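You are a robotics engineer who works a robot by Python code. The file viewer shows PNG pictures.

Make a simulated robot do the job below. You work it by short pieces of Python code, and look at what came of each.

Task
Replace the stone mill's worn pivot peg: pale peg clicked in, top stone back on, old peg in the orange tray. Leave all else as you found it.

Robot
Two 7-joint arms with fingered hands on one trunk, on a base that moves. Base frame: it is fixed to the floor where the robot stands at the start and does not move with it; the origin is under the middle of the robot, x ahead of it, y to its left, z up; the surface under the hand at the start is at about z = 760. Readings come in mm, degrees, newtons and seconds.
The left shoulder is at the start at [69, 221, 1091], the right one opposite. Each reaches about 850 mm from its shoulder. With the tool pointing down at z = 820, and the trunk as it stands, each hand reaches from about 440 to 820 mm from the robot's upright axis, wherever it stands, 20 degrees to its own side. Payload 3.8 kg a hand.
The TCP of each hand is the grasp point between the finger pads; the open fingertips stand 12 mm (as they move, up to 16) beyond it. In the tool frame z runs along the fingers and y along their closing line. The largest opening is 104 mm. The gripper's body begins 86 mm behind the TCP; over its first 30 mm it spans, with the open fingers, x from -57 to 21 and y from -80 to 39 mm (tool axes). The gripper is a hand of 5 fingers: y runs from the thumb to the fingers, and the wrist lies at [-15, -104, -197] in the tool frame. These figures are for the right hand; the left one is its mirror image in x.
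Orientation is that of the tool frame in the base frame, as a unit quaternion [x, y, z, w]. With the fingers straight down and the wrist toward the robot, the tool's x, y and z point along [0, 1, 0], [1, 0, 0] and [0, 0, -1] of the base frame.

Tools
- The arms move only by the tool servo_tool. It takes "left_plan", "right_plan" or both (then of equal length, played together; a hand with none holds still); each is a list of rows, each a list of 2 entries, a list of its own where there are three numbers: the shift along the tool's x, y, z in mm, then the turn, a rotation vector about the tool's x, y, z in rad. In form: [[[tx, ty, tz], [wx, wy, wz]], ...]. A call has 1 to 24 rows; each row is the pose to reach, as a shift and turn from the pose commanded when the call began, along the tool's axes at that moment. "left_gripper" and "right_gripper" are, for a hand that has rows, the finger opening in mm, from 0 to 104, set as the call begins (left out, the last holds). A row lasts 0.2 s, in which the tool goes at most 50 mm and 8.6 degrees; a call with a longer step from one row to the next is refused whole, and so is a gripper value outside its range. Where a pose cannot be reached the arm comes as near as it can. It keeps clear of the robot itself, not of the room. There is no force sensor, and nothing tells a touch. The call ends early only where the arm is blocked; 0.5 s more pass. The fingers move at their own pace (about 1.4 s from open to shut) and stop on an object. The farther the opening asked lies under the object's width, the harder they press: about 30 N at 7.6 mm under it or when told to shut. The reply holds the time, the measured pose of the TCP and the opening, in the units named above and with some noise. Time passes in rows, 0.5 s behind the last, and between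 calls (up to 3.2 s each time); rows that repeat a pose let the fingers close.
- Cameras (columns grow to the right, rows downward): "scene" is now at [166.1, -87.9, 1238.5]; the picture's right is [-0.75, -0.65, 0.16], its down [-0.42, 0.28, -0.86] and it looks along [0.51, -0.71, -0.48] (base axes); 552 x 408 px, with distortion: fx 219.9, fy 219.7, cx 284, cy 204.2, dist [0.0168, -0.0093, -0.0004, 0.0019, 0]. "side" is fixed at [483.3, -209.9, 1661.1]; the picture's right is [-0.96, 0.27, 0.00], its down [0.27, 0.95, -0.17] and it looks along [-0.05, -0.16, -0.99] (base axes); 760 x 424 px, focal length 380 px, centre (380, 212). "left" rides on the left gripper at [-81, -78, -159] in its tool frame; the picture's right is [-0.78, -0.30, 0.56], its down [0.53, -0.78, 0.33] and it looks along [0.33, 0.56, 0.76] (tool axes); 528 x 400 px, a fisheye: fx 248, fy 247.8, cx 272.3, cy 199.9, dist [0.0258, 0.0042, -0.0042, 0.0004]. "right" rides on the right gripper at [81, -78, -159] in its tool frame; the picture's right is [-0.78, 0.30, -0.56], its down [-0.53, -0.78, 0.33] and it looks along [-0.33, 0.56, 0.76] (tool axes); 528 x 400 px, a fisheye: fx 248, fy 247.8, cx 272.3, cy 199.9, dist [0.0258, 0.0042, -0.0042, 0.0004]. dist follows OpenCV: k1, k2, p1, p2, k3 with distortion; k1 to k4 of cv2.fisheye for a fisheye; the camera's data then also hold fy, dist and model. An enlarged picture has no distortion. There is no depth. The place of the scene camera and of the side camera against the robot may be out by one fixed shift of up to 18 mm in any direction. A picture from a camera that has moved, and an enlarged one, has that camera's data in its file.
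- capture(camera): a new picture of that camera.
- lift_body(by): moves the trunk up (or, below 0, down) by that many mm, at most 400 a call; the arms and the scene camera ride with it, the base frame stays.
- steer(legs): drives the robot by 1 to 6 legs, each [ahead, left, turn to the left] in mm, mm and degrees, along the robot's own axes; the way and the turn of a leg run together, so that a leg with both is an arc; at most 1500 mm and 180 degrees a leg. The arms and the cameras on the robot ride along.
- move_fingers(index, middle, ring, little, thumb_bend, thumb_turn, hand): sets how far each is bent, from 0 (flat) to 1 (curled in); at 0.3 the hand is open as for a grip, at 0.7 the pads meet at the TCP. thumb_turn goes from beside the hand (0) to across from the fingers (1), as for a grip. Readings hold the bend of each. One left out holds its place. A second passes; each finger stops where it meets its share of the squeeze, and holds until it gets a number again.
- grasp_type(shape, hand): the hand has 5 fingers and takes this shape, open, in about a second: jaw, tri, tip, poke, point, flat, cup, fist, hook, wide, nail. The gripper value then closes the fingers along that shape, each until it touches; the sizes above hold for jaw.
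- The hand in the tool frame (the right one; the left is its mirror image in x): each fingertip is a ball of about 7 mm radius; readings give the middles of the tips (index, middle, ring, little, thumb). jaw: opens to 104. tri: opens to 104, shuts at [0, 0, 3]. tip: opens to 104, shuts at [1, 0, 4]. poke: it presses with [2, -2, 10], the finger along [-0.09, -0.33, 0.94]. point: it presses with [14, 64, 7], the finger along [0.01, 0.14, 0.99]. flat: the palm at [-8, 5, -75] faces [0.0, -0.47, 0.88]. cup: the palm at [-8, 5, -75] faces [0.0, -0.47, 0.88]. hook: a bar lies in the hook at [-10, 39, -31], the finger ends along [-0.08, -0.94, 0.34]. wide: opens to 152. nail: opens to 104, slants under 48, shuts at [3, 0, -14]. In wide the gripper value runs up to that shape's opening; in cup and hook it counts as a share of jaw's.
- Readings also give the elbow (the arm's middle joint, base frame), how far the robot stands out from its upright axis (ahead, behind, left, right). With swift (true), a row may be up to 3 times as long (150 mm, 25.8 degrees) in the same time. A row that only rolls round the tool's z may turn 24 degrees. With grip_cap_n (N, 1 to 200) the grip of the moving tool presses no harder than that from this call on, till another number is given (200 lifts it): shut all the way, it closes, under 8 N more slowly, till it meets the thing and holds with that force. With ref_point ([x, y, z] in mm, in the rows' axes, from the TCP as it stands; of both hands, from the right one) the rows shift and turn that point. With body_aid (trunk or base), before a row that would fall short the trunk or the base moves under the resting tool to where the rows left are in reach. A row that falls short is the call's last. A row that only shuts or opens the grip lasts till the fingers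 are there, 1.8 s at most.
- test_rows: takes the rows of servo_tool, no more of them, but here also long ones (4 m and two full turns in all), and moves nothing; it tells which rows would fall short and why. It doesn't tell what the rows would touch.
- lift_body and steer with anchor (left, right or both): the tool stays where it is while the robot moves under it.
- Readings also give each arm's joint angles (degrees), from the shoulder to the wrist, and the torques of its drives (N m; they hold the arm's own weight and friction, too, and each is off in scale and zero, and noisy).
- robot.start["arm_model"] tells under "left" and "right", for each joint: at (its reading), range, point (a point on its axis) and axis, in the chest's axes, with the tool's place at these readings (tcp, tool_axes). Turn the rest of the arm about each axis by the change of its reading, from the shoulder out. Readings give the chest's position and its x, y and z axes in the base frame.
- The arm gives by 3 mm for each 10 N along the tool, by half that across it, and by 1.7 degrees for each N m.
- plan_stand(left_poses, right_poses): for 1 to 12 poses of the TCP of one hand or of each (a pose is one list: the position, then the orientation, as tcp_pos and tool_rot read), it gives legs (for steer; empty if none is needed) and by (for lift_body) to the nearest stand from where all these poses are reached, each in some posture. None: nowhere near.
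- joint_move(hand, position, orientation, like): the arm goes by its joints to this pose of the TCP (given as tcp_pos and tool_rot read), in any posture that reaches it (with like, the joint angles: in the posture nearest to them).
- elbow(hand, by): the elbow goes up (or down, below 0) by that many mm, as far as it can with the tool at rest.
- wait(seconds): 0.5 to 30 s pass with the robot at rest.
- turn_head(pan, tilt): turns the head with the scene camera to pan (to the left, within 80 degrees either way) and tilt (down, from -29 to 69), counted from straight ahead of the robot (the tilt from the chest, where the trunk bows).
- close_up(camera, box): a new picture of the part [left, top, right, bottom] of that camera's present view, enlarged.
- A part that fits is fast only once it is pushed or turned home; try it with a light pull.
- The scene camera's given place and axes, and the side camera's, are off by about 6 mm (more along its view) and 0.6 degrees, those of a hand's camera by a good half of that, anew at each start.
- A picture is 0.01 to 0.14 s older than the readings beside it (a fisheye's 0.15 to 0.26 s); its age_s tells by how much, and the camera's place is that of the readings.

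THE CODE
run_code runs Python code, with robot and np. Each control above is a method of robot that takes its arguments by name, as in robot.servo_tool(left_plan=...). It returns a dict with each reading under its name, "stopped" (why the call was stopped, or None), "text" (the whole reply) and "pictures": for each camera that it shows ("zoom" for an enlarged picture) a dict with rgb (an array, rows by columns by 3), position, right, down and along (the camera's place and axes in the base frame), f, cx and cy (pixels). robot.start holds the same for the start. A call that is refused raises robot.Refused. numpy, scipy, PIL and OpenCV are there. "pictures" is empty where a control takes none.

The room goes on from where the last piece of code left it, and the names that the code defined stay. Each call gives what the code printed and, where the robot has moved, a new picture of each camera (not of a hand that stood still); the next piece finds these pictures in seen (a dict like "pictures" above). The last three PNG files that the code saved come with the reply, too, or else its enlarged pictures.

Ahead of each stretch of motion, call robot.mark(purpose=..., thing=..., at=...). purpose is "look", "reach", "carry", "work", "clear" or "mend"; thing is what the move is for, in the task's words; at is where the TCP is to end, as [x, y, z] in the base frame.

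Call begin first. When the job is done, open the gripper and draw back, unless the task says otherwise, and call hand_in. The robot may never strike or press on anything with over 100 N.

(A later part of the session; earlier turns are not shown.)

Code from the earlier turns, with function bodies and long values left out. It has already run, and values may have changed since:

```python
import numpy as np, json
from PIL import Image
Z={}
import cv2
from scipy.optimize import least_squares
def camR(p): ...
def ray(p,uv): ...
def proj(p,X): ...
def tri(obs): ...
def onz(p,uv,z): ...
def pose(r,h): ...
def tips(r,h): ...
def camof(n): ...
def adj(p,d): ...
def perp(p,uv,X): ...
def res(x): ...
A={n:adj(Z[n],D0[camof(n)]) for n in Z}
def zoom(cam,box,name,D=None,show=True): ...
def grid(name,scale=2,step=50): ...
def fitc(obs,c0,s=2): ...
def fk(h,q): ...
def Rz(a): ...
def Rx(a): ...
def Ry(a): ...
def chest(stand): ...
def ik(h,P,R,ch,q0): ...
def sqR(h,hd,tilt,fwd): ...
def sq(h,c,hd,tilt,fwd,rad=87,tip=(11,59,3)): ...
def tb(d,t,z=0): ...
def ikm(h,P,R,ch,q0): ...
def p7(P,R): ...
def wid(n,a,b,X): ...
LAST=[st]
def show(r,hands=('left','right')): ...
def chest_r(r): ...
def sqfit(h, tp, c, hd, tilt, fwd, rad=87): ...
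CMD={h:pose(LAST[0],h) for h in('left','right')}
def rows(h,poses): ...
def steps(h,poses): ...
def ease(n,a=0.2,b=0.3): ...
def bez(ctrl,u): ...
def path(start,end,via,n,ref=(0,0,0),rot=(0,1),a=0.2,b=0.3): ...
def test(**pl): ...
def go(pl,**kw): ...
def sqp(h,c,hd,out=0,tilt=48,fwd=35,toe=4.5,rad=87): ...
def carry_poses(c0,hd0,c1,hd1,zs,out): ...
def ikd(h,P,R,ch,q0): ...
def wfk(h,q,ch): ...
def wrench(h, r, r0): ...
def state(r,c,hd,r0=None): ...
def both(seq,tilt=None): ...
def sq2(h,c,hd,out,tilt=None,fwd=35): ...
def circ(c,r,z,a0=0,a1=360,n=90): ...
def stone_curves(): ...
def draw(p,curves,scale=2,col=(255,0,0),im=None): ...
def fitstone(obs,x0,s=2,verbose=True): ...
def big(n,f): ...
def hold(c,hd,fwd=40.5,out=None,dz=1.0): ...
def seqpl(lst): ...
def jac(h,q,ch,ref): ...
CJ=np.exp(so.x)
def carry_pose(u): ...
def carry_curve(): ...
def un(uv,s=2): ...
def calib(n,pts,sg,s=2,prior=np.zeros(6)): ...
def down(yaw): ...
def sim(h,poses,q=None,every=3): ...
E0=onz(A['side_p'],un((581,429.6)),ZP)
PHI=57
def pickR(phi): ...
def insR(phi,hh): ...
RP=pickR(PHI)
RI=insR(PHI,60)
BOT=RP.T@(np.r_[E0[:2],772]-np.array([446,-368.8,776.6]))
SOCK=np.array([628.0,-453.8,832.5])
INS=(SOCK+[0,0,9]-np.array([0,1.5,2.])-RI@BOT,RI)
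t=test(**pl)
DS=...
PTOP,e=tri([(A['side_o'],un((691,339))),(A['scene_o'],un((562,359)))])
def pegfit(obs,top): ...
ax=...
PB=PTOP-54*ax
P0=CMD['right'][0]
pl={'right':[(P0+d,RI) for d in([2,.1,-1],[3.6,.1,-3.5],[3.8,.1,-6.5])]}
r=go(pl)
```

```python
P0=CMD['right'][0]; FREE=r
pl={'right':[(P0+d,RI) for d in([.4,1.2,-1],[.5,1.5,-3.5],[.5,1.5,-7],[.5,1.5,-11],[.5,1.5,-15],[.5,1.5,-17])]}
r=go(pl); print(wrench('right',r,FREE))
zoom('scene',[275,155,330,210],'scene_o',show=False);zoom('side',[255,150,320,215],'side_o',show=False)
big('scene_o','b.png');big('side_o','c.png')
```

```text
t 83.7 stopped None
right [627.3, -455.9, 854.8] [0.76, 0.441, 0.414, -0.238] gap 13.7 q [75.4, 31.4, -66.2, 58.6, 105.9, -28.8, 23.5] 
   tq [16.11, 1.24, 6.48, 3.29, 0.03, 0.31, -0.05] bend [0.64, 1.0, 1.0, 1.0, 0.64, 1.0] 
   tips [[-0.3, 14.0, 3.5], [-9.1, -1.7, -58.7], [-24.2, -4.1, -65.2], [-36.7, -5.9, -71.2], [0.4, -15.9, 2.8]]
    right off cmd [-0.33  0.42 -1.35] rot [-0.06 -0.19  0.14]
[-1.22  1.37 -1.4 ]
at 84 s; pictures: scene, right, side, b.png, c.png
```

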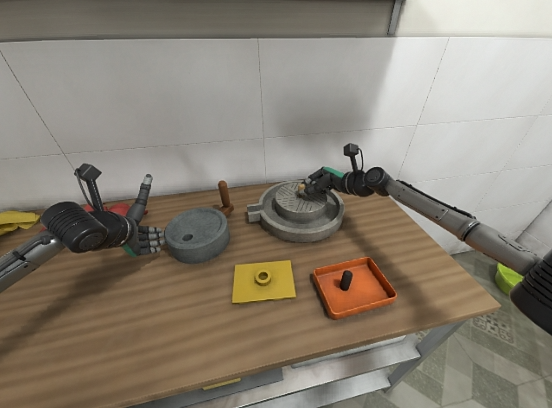

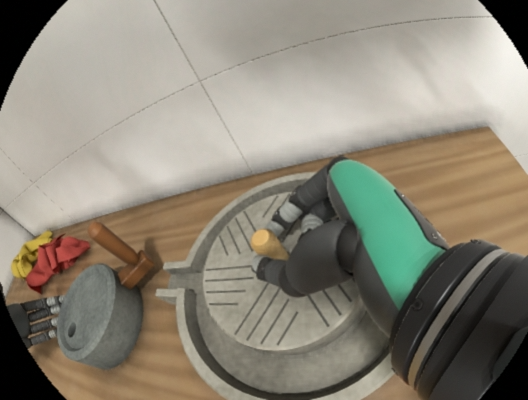

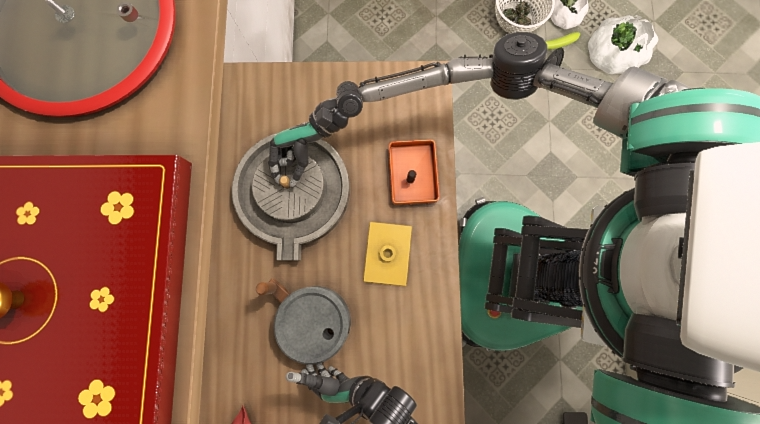

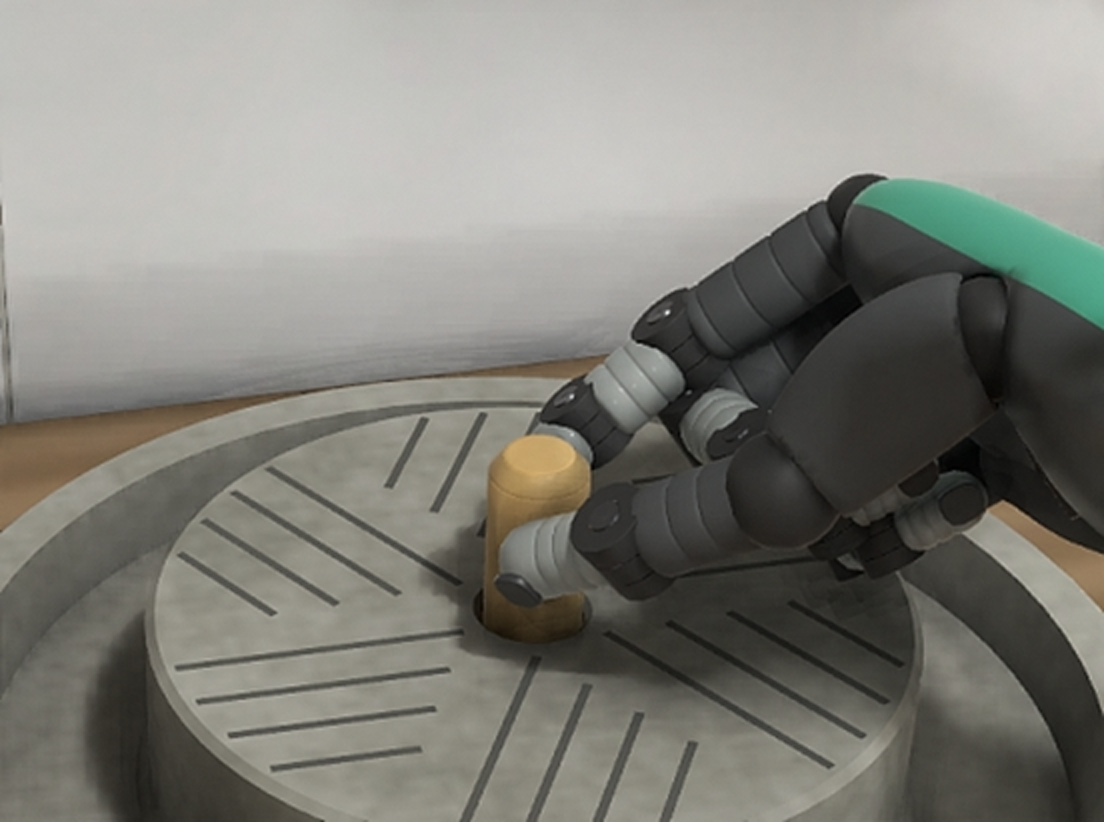

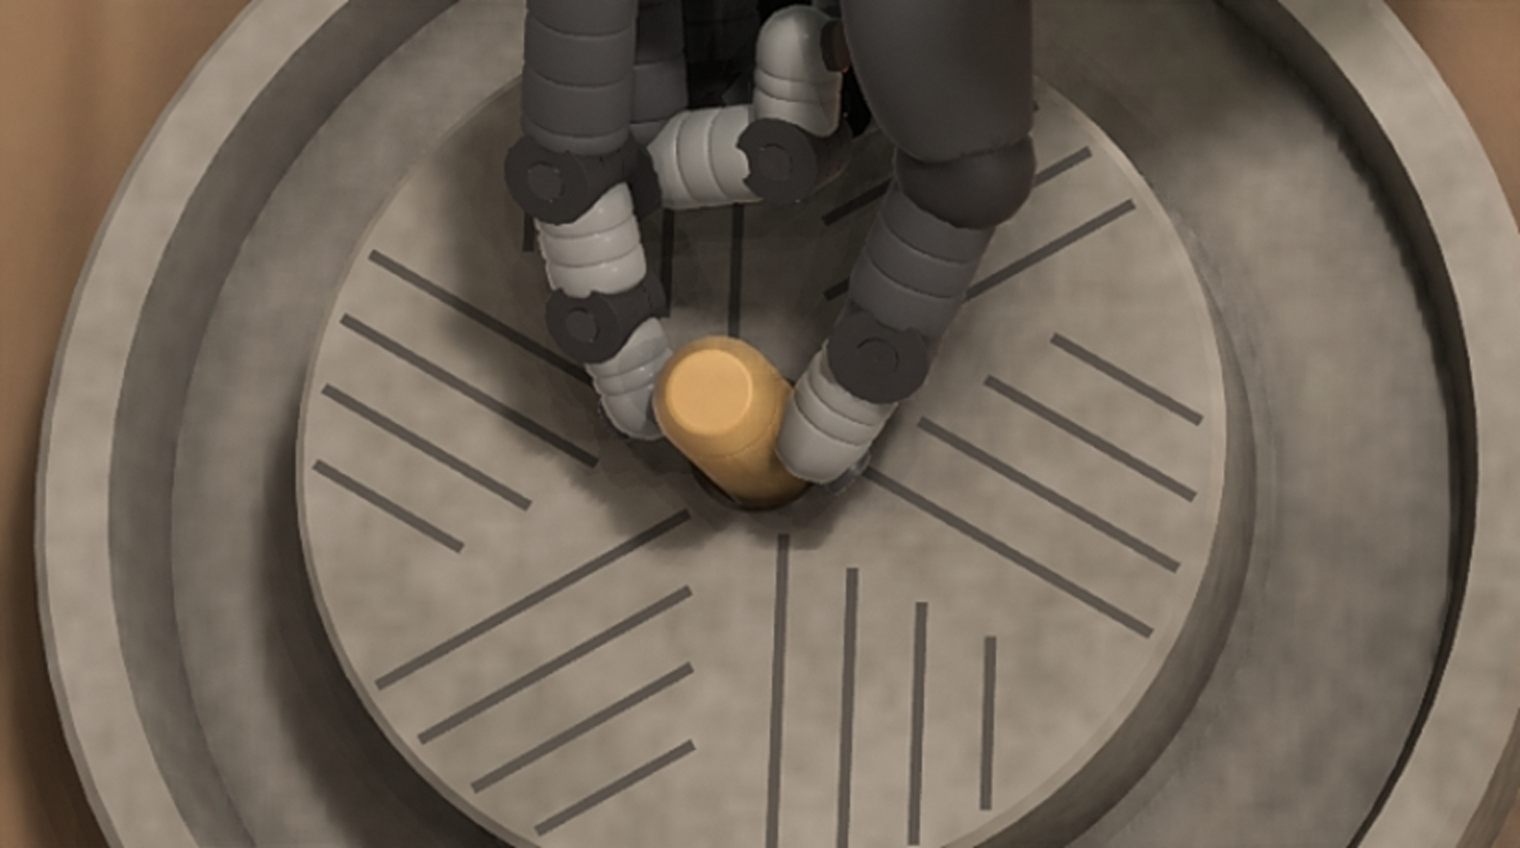

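```python
PC=np.array([0.3,0,3.5]); C0=CMD['right'][0]+RI@PC
us=ease(9,.2,.25)
pl={'right':[(C0+[0,0,.3]-RI@PC,RI)]+[(C0+[0.5*u,-1.0*u,33*u**1.5]-insR(PHI*(1-u),60)@PC,insR(PHI*(1-u),60)) for u in us]}
t=test(**pl)
if 'every row is in reach' in t['text']:
    robot.mark(purpose='reach',thing='pale peg',at=[float(x) for x in pl['right'][-1][0]])
    r=go(pl,right_gripper=36)
    r=go({'right':[CMD['right']]},right_gripper=0,grip_cap_n=8); FREE=r
    zoom('right',[200,160,340,330],'right_o',show=False);zoom('scene',[275,155,330,210],'scene_o',show=False);zoom('side',[255,150,320,215],'side_o',show=False)
    big('right_o','a.png');big('scene_o','b.png');big('side_o','c.png')
```

```text
right max step (np.float64(6.4), np.float64(8.2))
every row is in reach
right fingertips at the last pose, as now bent (base frame): [[642.0, -462.0, 887.0], [623.0, -462.0, 950.0], [614.0, -474.0, 956.0], [606.0, -484.0, 962.0], [615.0, -446.0, 888.0]]
t 87.1 stopped None
right [629.2, -453.9, 891.8] [0.866, 0.499, 0.001, 0.0] gap 37.3 q [104.9, 13.7, -97.3, 51.8, 68.8, -60.8, 50.7] 
   tq [19.47, 1.84, 6.19, -1.17, -0.82, 0.4, 0.03] bend [0.56, 0.93, 0.95, 0.96, 0.56, 1.0] 
   tips [[0.6, 24.8, 3.5], [-7.6, -4.1, -46.8], [-25.0, -6.2, -55.0], [-35.7, -7.2, -61.8], [0.0, -26.4, 3.1]]
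    right off cmd [-0.33  0.99  0.81] rot [ 0.06 -0.1  -0.1 ]
t 89.2 stopped None
right [630.1, -454.5, 891.5] [0.866, 0.499, 0.001, 0.0] gap 0.0 q [104.9, 13.8, -97.3, 51.9, 68.8, -60.8, 50.7] 
   tq [19.0, 0.83, 6.46, -1.1, -0.74, 0.48, 0.07] bend [0.69, 0.93, 0.95, 0.96, 0.7, 1.0] 
   tips [[1.4, 5.0, 4.6], [-7.6, -4.1, -46.8], [-25.0, -6.2, -55.0], [-35.7, -7.2, -61.8], [-0.4, -7.8, 2.2]]
    right off cmd [0.57 0.39 0.51] rot [ 0.06 -0.1  -0.1 ]
at 89 s; pictures: scene, right, side, a.png, b.png, c.png
```

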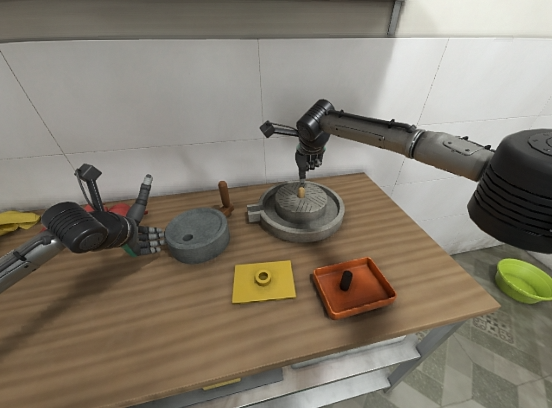

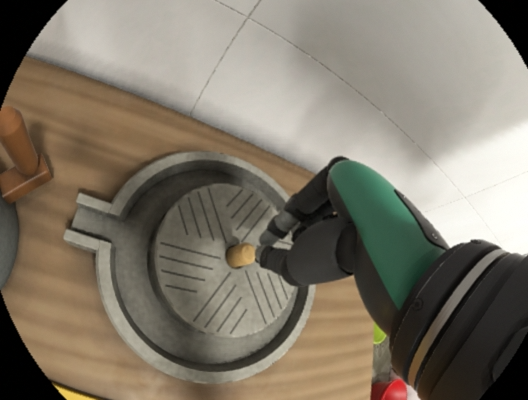

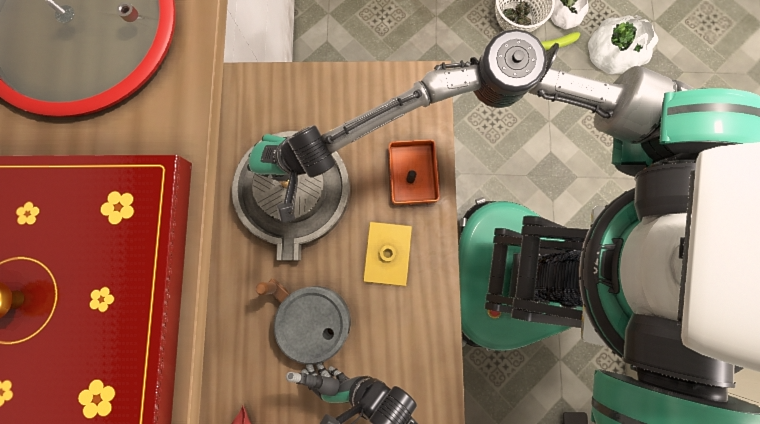

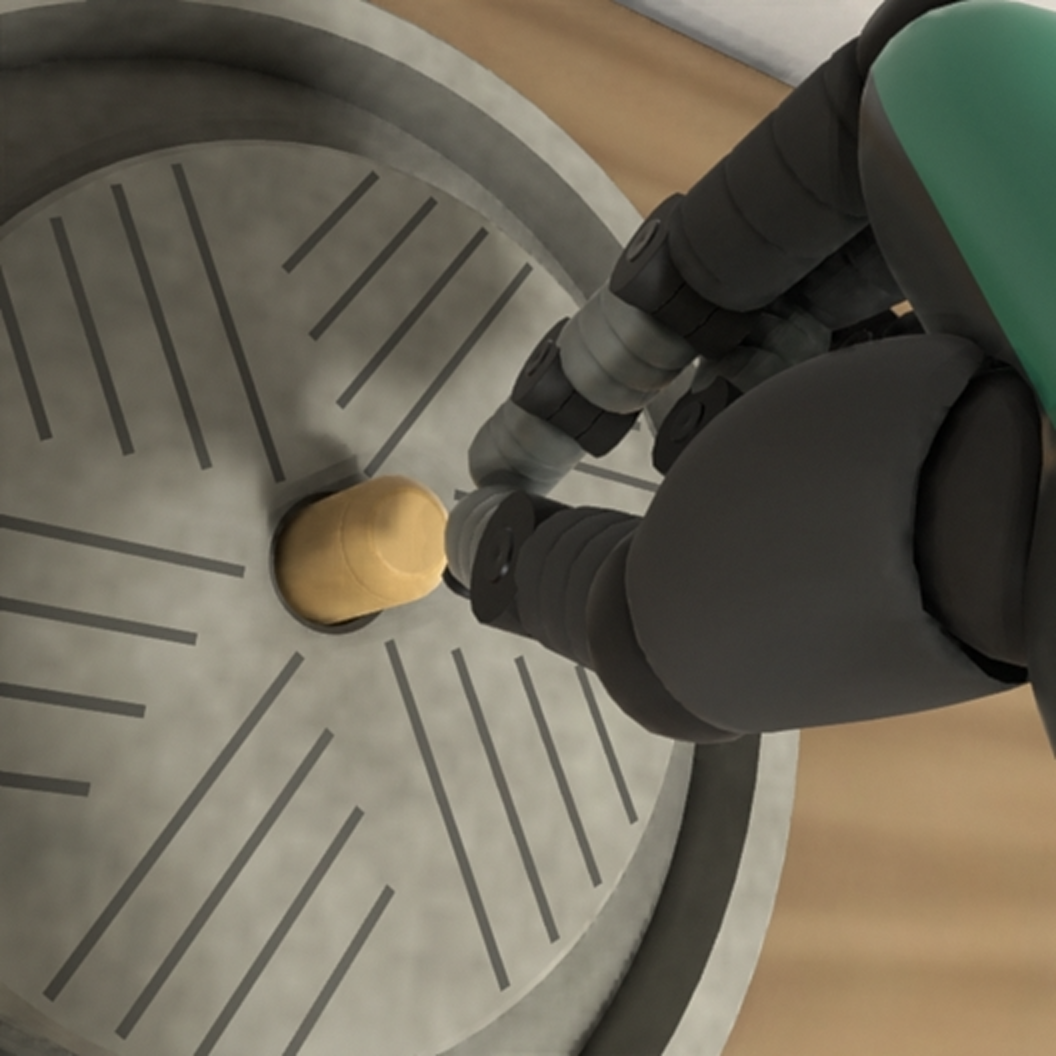

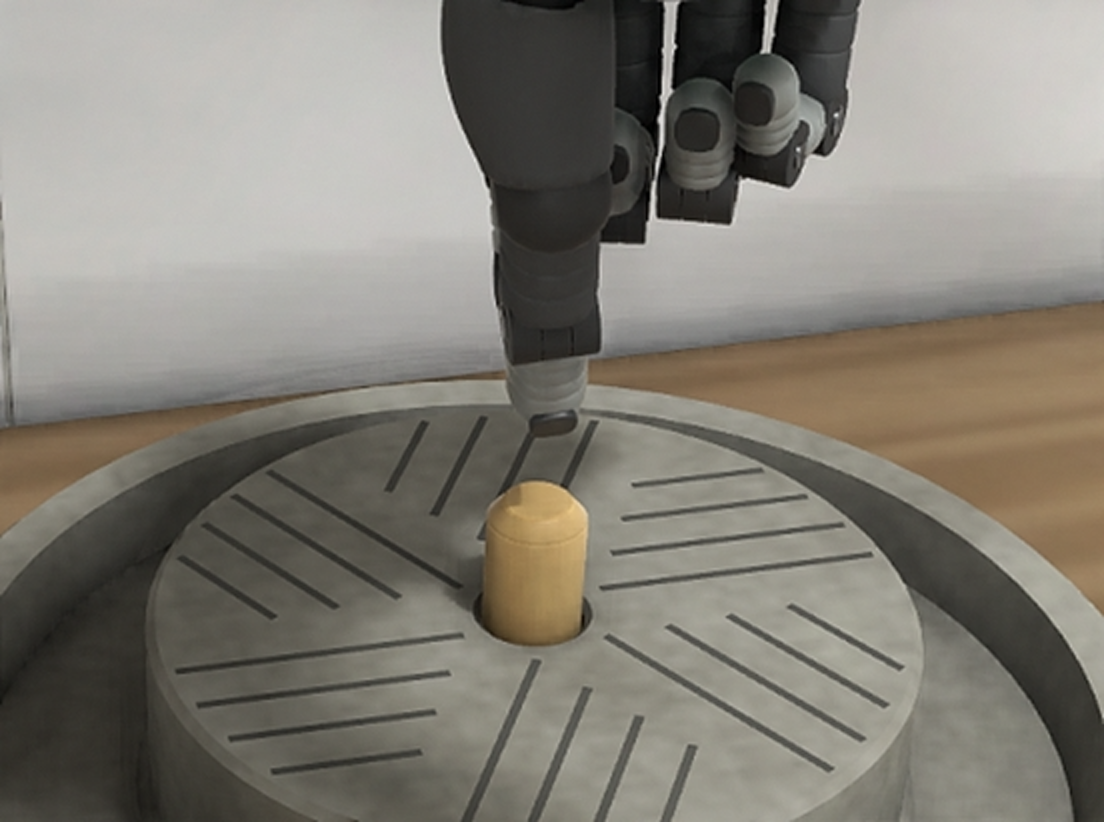

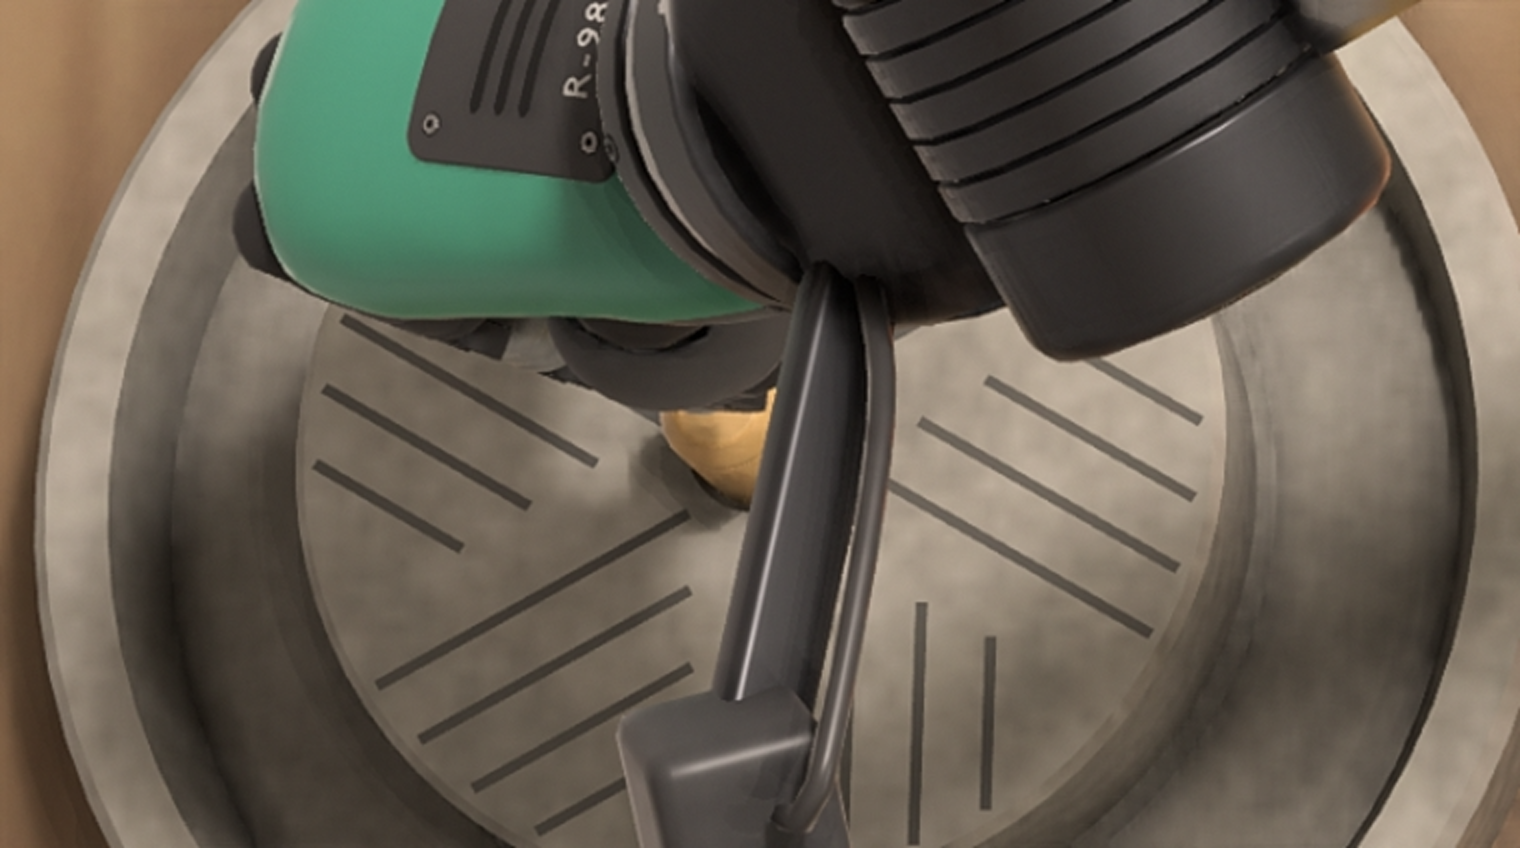

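```python
DS=calib('scene_o',[('g1',(871,554)),('g2',(831,769)),('g4',(177,671)),('g5',(268,471)),('g6',(595,421)),('h2',(607,636)),('h3',(537,660)),('h4',(463,635)),('h1',(601,588))],(2,.15),prior=DS)
DR=calib('right_o',[('g5',(178,165)),('g6',(531,266)),('g3',(48,998)),('g2',(505,989)),('h4',(244,573)),('h3',(300,655)),('h2',(390,642)),('h5',(280,481)),('h6',(368,473))],(4,.4))
def topz(n,uv,xy=(627.8,-453.8)):
    o,d=ray(A[n],un(uv)); t=((np.array(xy)-o[:2])@d[:2])/(d[:2]@d[:2]); return o+t*d
print('top by scene',topz('scene_o',(537,500)),'tri',tri([(A['scene_o'],un((537,500))),(A['right_o'],un((413,532)))]))
print('old peg same way',topz('scene_old',(535,276)))
T=tips(LAST[0],'right')
print('thumb',tri([(A['scene_o'],un((548,392))),(A['right_o'],un((490,535)))]),T[4],'index',T[0])
print('pred',proj(A['right_o'],T[[0,4]]+[-2,2,1.5])*2,proj(A['scene_o'],T[[0,4]]+[-2,2,1.5])*2)
ch=chest_r(LAST[0]); q=np.array(LAST[0]['right_joint angles']); J=jac('right',q,ch,np.array([0,0,10.]))
CM=(J[:3]*CJ)@J[:3].T*1000; print(CM,'per N down',CM@[0,0,-1])
```

```text
scene_o adj [-8.89  3.03  0.05  0.24 -0.31 -0.11] max res mm 0.24988927193624022
right_o adj [-2.15  2.57  4.59  0.01  0.03 -0.14] max res mm 0.2636296477221549
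top by scene [ 628.12 -453.3   859.87] tri (array([ 628.64, -453.9 ,  859.54]), [0.3, 0.3])
old peg same way [ 627.82 -453.77  858.49]
thumb (array([ 623.66, -450.92,  887.81]), [0.6, 0.6]) [ 623.15 -450.93  889.29] index [ 635.14 -455.79  886.91]
pred [[504.56 465.75]
 [495.18 550.31]] [[532.66 364.28]
 [543.65 388.55]]
[[0.28 0.13 0.21]
 [0.13 0.74 0.03]
 [0.21 0.03 0.36]] per N down [-0.21 -0.03 -0.36]
at 89 s; pictures: none, as the robot has not moved
```

```python
P0,RD=CMD['right']; P0=P0.copy()
ds=[[0,-.5,-5],[0,-1,-12],[0,-1,-18],[0,-1,-21],[-1,-1.1,-24],[-2,-1.3,-27],[-3,-1.4,-30],[-4,-1.5,-33],[-4.3,-1.5,-34]]
pl={'right':[(P0+d,RD) for d in ds]}
robot.mark(purpose='work',thing='pale peg',at=[float(x) for x in pl['right'][-1][0]])
r=go(pl); print('force',wrench('right',r,FREE))
zoom('right',[200,160,340,330],'right_o',show=False);zoom('scene',[275,155,330,210],'scene_o',show=False)
big('right_o','a.png');big('scene_o','b.png')
```

```text
t 91.3 stopped None
right [628.4, -455.3, 866.9] [0.866, 0.499, 0.008, 0.004] gap 0.0 q [102.5, 14.9, -97.7, 53.6, 65.9, -58.2, 53.2] 
   tq [6.25, 1.77, 0.81, 0.09, 0.49, -1.75, -0.22] bend [0.7, 1.0, 1.0, 1.0, 0.7, 1.0] 
   tips [[2.7, 3.0, 3.6], [-7.4, -1.9, -58.6], [-24.9, -4.9, -65.2], [-36.8, -5.9, -69.5], [-0.5, -6.0, 2.5]]
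    right off cmd [3.17 1.09 9.91] rot [ 0.06 -1.02 -0.1 ]
force [ -2.05  -0.54 -16.68]
at 91 s; pictures: scene, right, side, a.png, b.png
```

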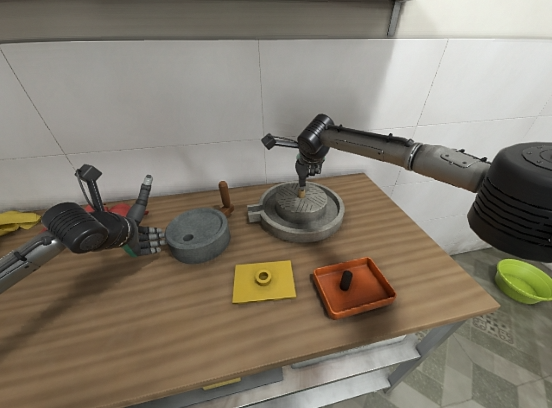

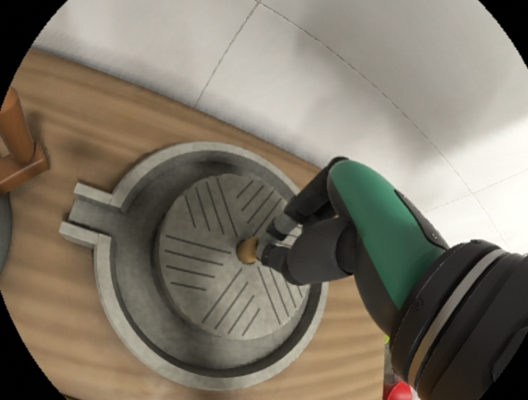

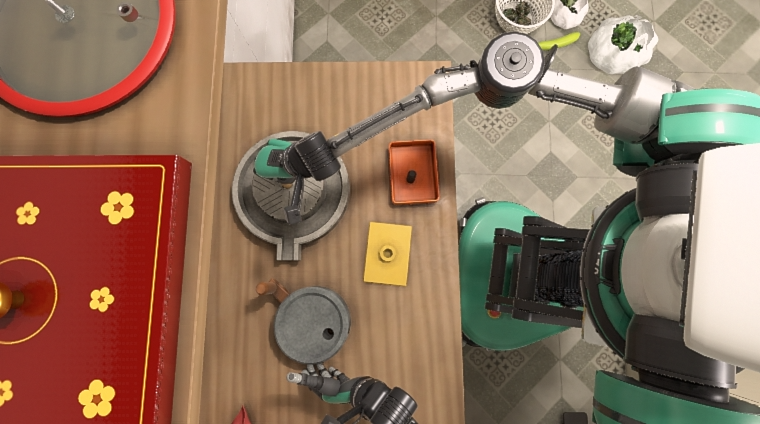

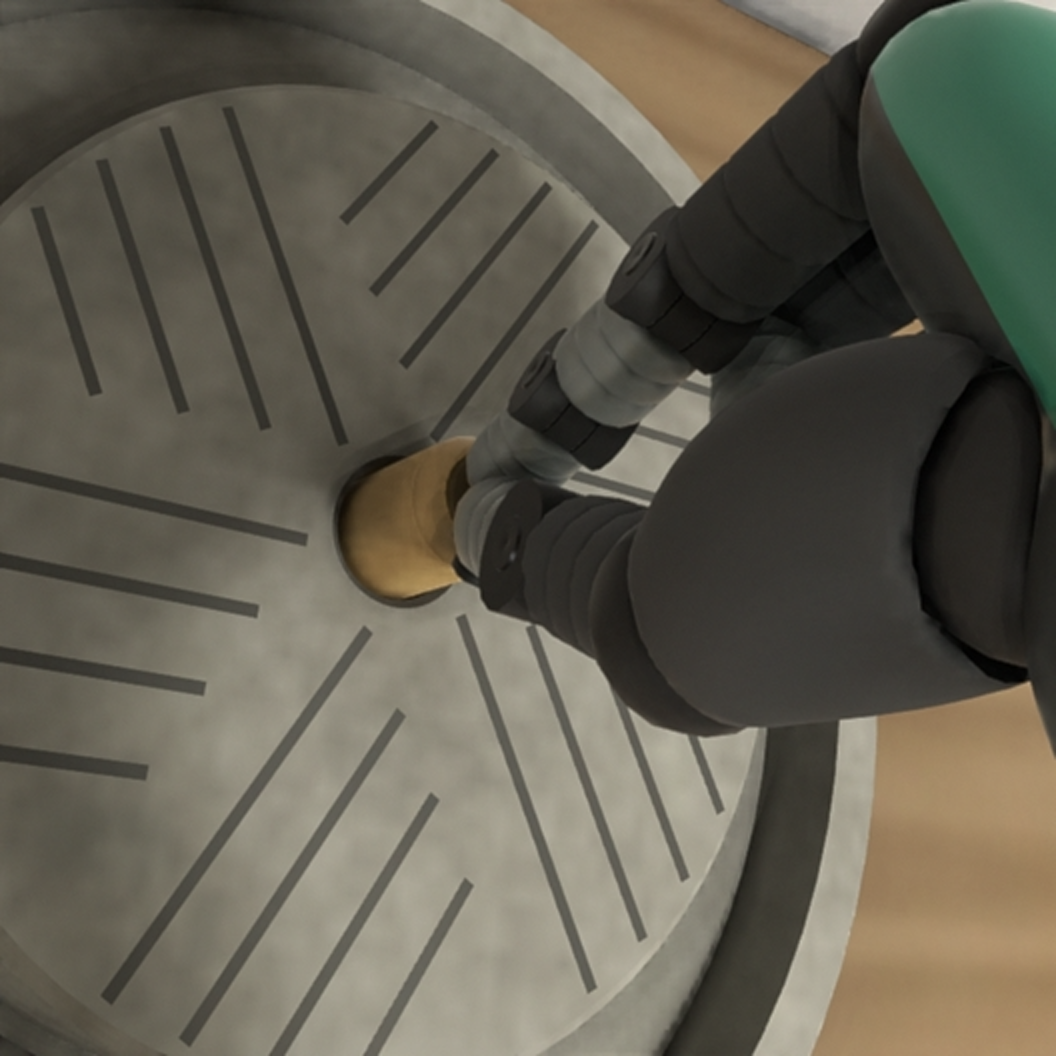

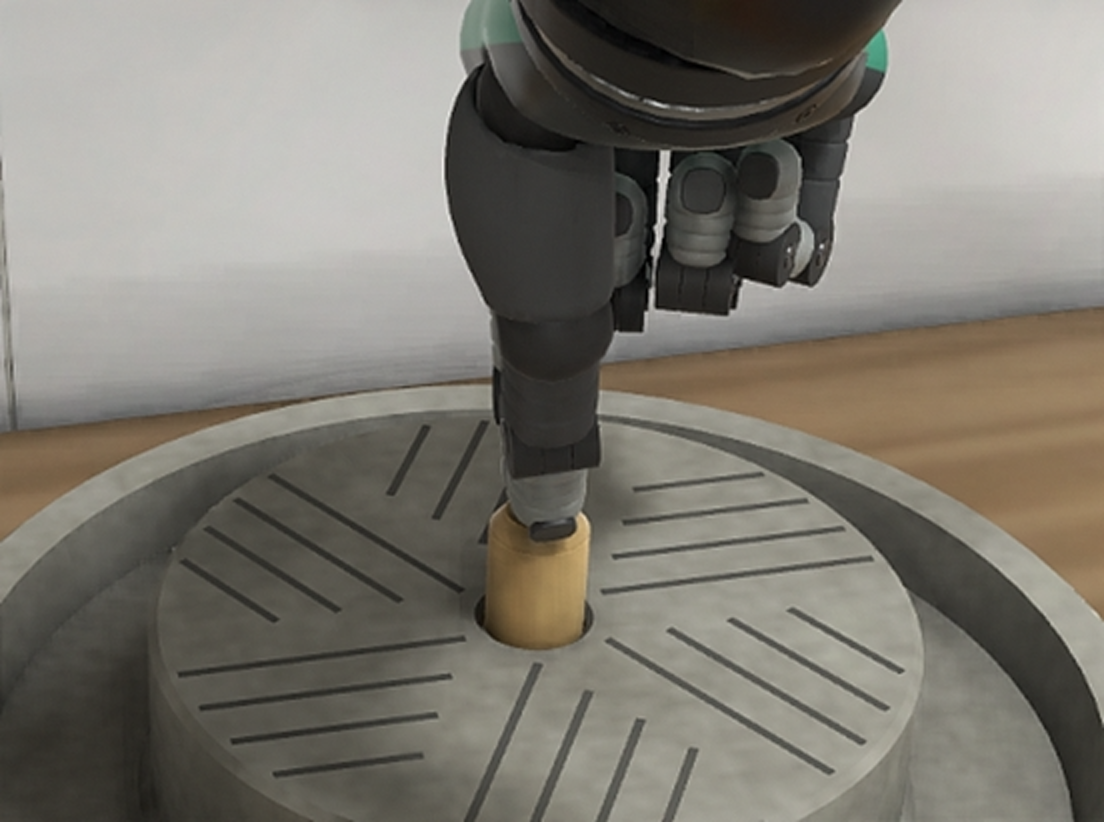

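```python
Z['scene_p17']=Z['scene_o']
pl={'right':[(P0+d,RD) for d in([-5.2,-1.7,-37],[-6.2,-1.9,-40],[-6.6,-2,-41.5])]}
r=go(pl); print('force',wrench('right',r,FREE))
zoom('scene',[275,155,330,210],'scene_o',show=False)
def crop(n): return cv2.resize(Z[n]['rgb'][215:345,215:325],None,fx=5,fy=5,interpolation=cv2.INTER_CUBIC)
Image.fromarray(np.hstack([crop('scene_p17'),crop('scene_o')])).save('a.png')
```

```text
t 92.2 stopped None
right [627.6, -454.5, 868.2] [0.866, 0.5, 0.013, 0.008] gap 0.0 q [104.0, 15.6, -100.2, 55.2, 67.1, -56.9, 54.8] 
   tq [-1.44, 2.99, -3.2, 0.7, 1.19, -3.35, -0.49] bend [0.7, 1.0, 1.0, 1.0, 0.7, 1.0] 
   tips [[2.5, 4.4, 4.5], [-7.4, -1.9, -58.6], [-24.9, -4.9, -65.2], [-36.8, -5.9, -69.5], [-0.5, -6.0, 2.5]]
    right off cmd [ 4.67  2.39 18.71] rot [-0.05 -1.75  0.  ]
force [ -3.61  -1.99 -26.9 ]
at 92 s; pictures: scene, side, a.png
```

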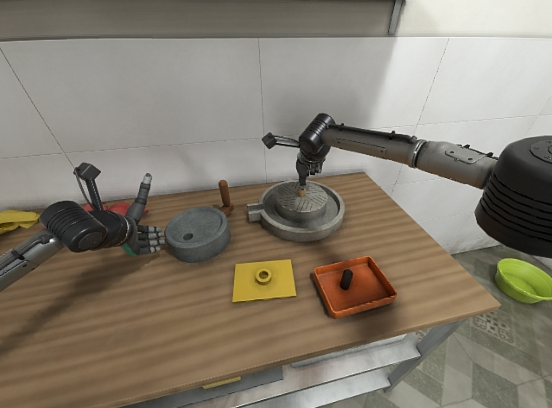

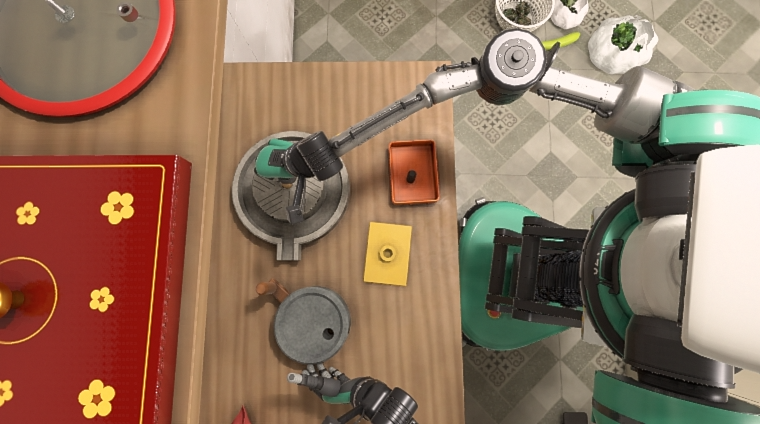

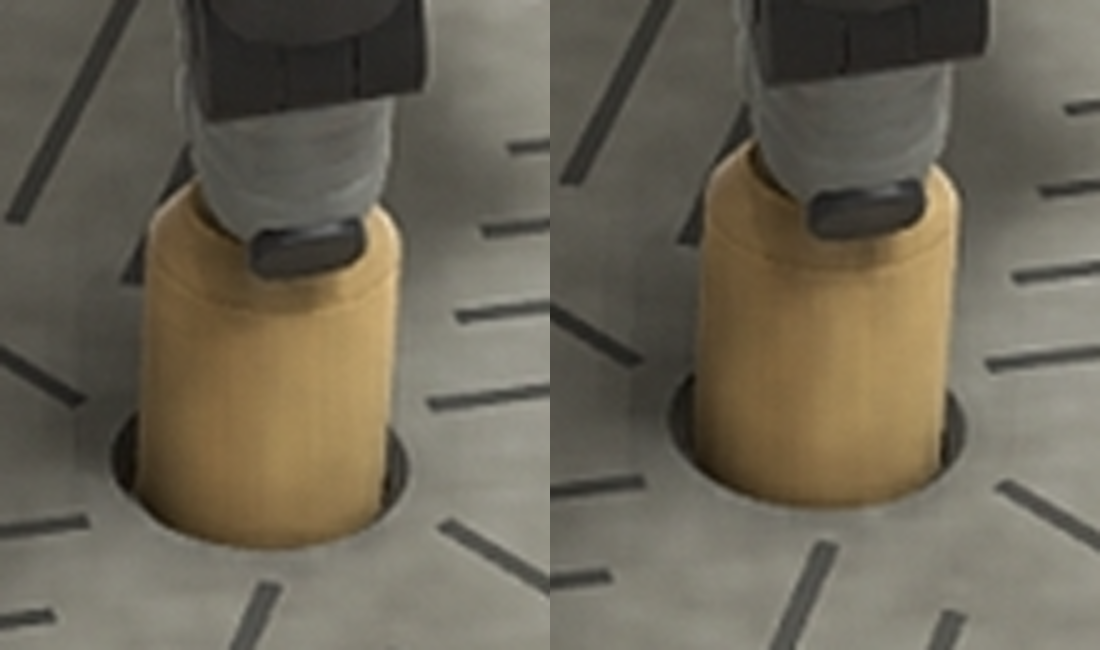

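```python
pl={'right':[(P0+d,RD) for d in([-4.5,-1.6,-35],[-2,-1.3,-27],[0,-1,-20],[0,-1,-17])]}
robot.mark(purpose='work',thing='pale peg',at=[float(x) for x in P0+[0,-1,-37.5]])
r=go(pl)
GPULL=(P0+[0,-1,-37.5],RD)
pl={'right':[(P0+[0,-1,z],RD) for z in(-17,-17.5,-19,-24,-31,-36,-37.5)]}
r=go(pl,right_gripper=36); FREE=r
zoom('right',[200,160,340,330],'right_o',show=False);zoom('scene',[275,155,330,210],'scene_o',show=False)
big('right_o','a.png');big('scene_o','b.png')
```

```text
t 93.4 stopped None
right [631.6, -454.5, 874.3] [0.866, 0.5, 0.0, -0.001] gap 0.0 q [104.4, 13.7, -98.9, 52.0, 68.8, -59.2, 51.8] 
   tq [18.83, 0.49, 6.33, -1.57, -0.75, 0.42, 0.07] bend [0.7, 1.0, 1.0, 1.0, 0.7, 1.0] 
   tips [[2.5, 4.4, 4.5], [-7.4, -1.9, -58.6], [-24.9, -4.9, -65.2], [-36.8, -5.9, -69.5], [-0.5, -6.0, 2.5]]
    right off cmd [2.07 1.39 0.31] rot [0.1  0.06 0.  ]
t 95.9 stopped None
right [631.4, -457.7, 851.8] [0.866, 0.5, 0.0, -0.001] gap 36.1 q [102.3, 13.6, -99.2, 51.5, 67.4, -57.5, 52.6] 
   tq [18.71, 1.11, 6.08, -1.15, -0.82, 0.48, 0.09] bend [0.56, 0.94, 0.95, 0.97, 0.55, 1.0] 
   tips [[0.6, 24.6, 4.6], [-7.7, -4.2, -48.5], [-25.1, -7.3, -54.8], [-35.9, -8.8, -62.3], [-0.6, -25.9, 3.1]]
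    right off cmd [ 1.87 -1.81 -1.69] rot [0.1  0.06 0.  ]
at 96 s; pictures: scene, right, side, a.png, b.png
```

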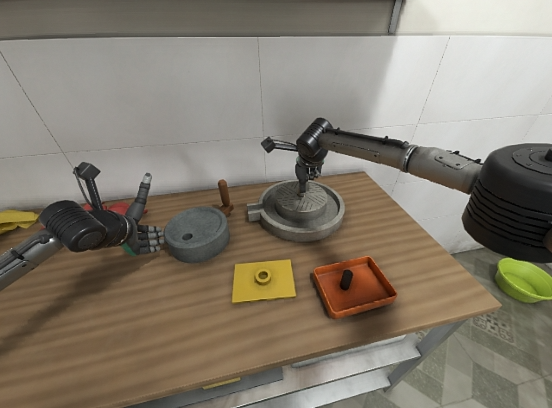

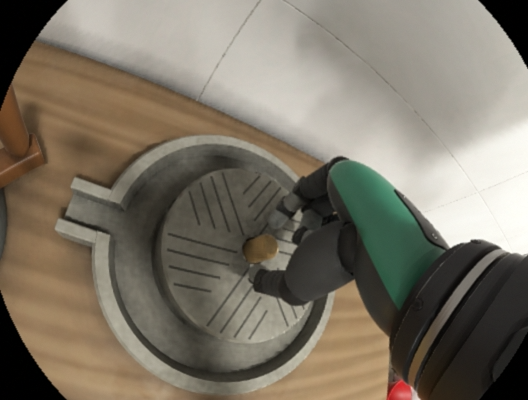

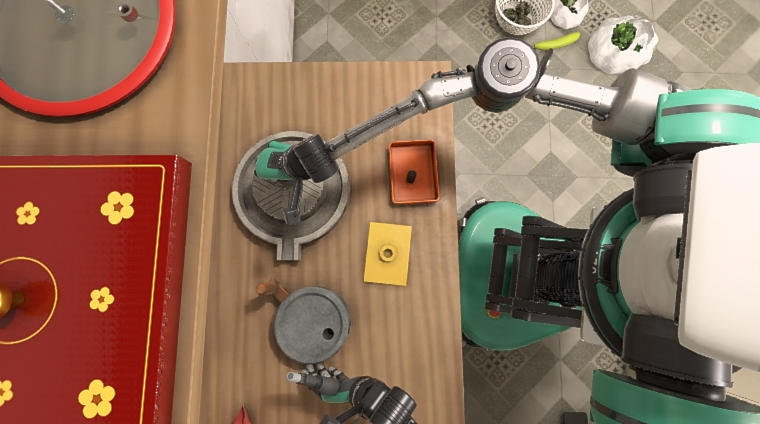

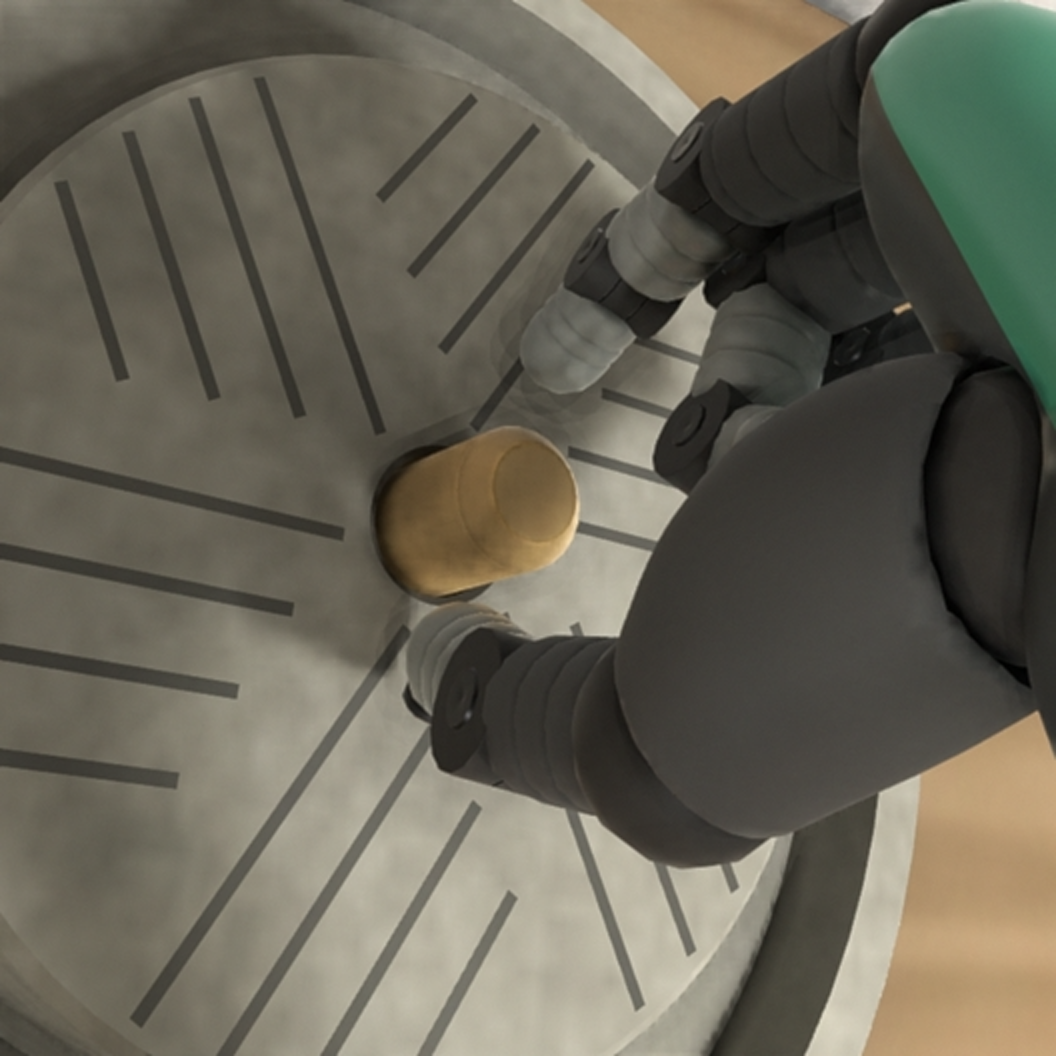

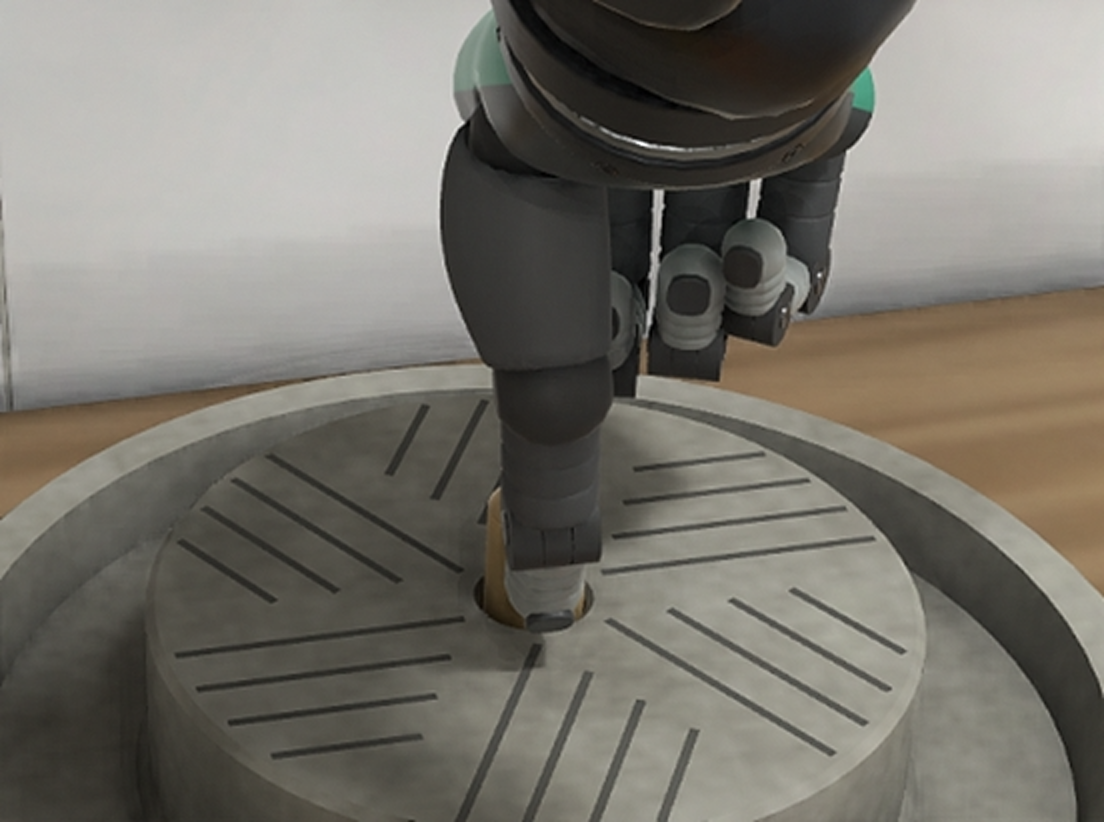

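```python
DR=calib('right_o',[('g5',(260,78)),('g6',(591,162)),('g3',(137,1021)),('h4',(343,534)),('h3',(406,628)),('h5',(380,432)),('h6',(474,427)),('h1',(569,452))],(4,.4),prior=DR)
print('top',topz('right_o',(534,495),(628.2,-453.8))); Z['right_before']=Z['right_o']; A['right_before']=A['right_o']
r=go({'right':[GPULL]},right_gripper=0,grip_cap_n=6); GR=r
r=go({'right':[(GPULL[0]+d,RD) for d in([.3,0,2],[.7,0,4],[1,0,6])]}); print('force',wrench('right',r,GR))
zoom('right',[200,160,340,330],'right_o',show=False);zoom('scene',[275,155,330,210],'scene_o',show=False)
big('right_o','a.png');big('scene_o','b.png')
```

```text
right_o adj [ 0.13  4.08  2.81 -0.   -0.87 -3.23] max res mm 5.247406319440356
top [ 625.18 -454.41  855.53]
t 97.6 stopped None
right [631.6, -458.2, 851.8] [0.866, 0.5, 0.0, -0.001] gap 16.0 q [102.3, 13.6, -99.2, 51.5, 67.3, -57.4, 52.6] 
   tq [19.12, 0.09, 6.49, -1.16, -0.62, 0.38, 0.03] bend [0.65, 0.97, 0.98, 1.0, 0.62, 1.0] 
   tips [[0.6, 12.4, 4.2], [-8.3, -3.6, -53.4], [-24.3, -7.2, -59.6], [-36.1, -7.9, -67.4], [-0.1, -18.4, 2.5]]
    right off cmd [ 2.07 -2.31 -1.69] rot [0.1  0.06 0.  ]
t 98.7 stopped None
right [630.1, -455.5, 861.3] [0.866, 0.499, 0.002, 0.0] gap 15.9 q [102.9, 13.7, -98.9, 51.8, 67.4, -58.1, 52.5] 
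   tq [17.27, -0.27, 6.01, -1.1, -0.4, 0.13, 0.0] bend [0.68, 1.0, 1.0, 1.0, 0.63, 1.0] 
   tips [[1.1, 10.3, 3.4], [-7.9, -2.8, -58.7], [-25.8, -5.1, -65.2], [-36.7, -5.8, -70.6], [-0.2, -14.4, 1.5]]
    right off cmd [-0.43  0.39  1.81] rot [ 0.11 -0.2  -0.1 ]
force [ 0.87  0.08 -2.63]
at 99 s; pictures: scene, right, side, a.png, b.png
```

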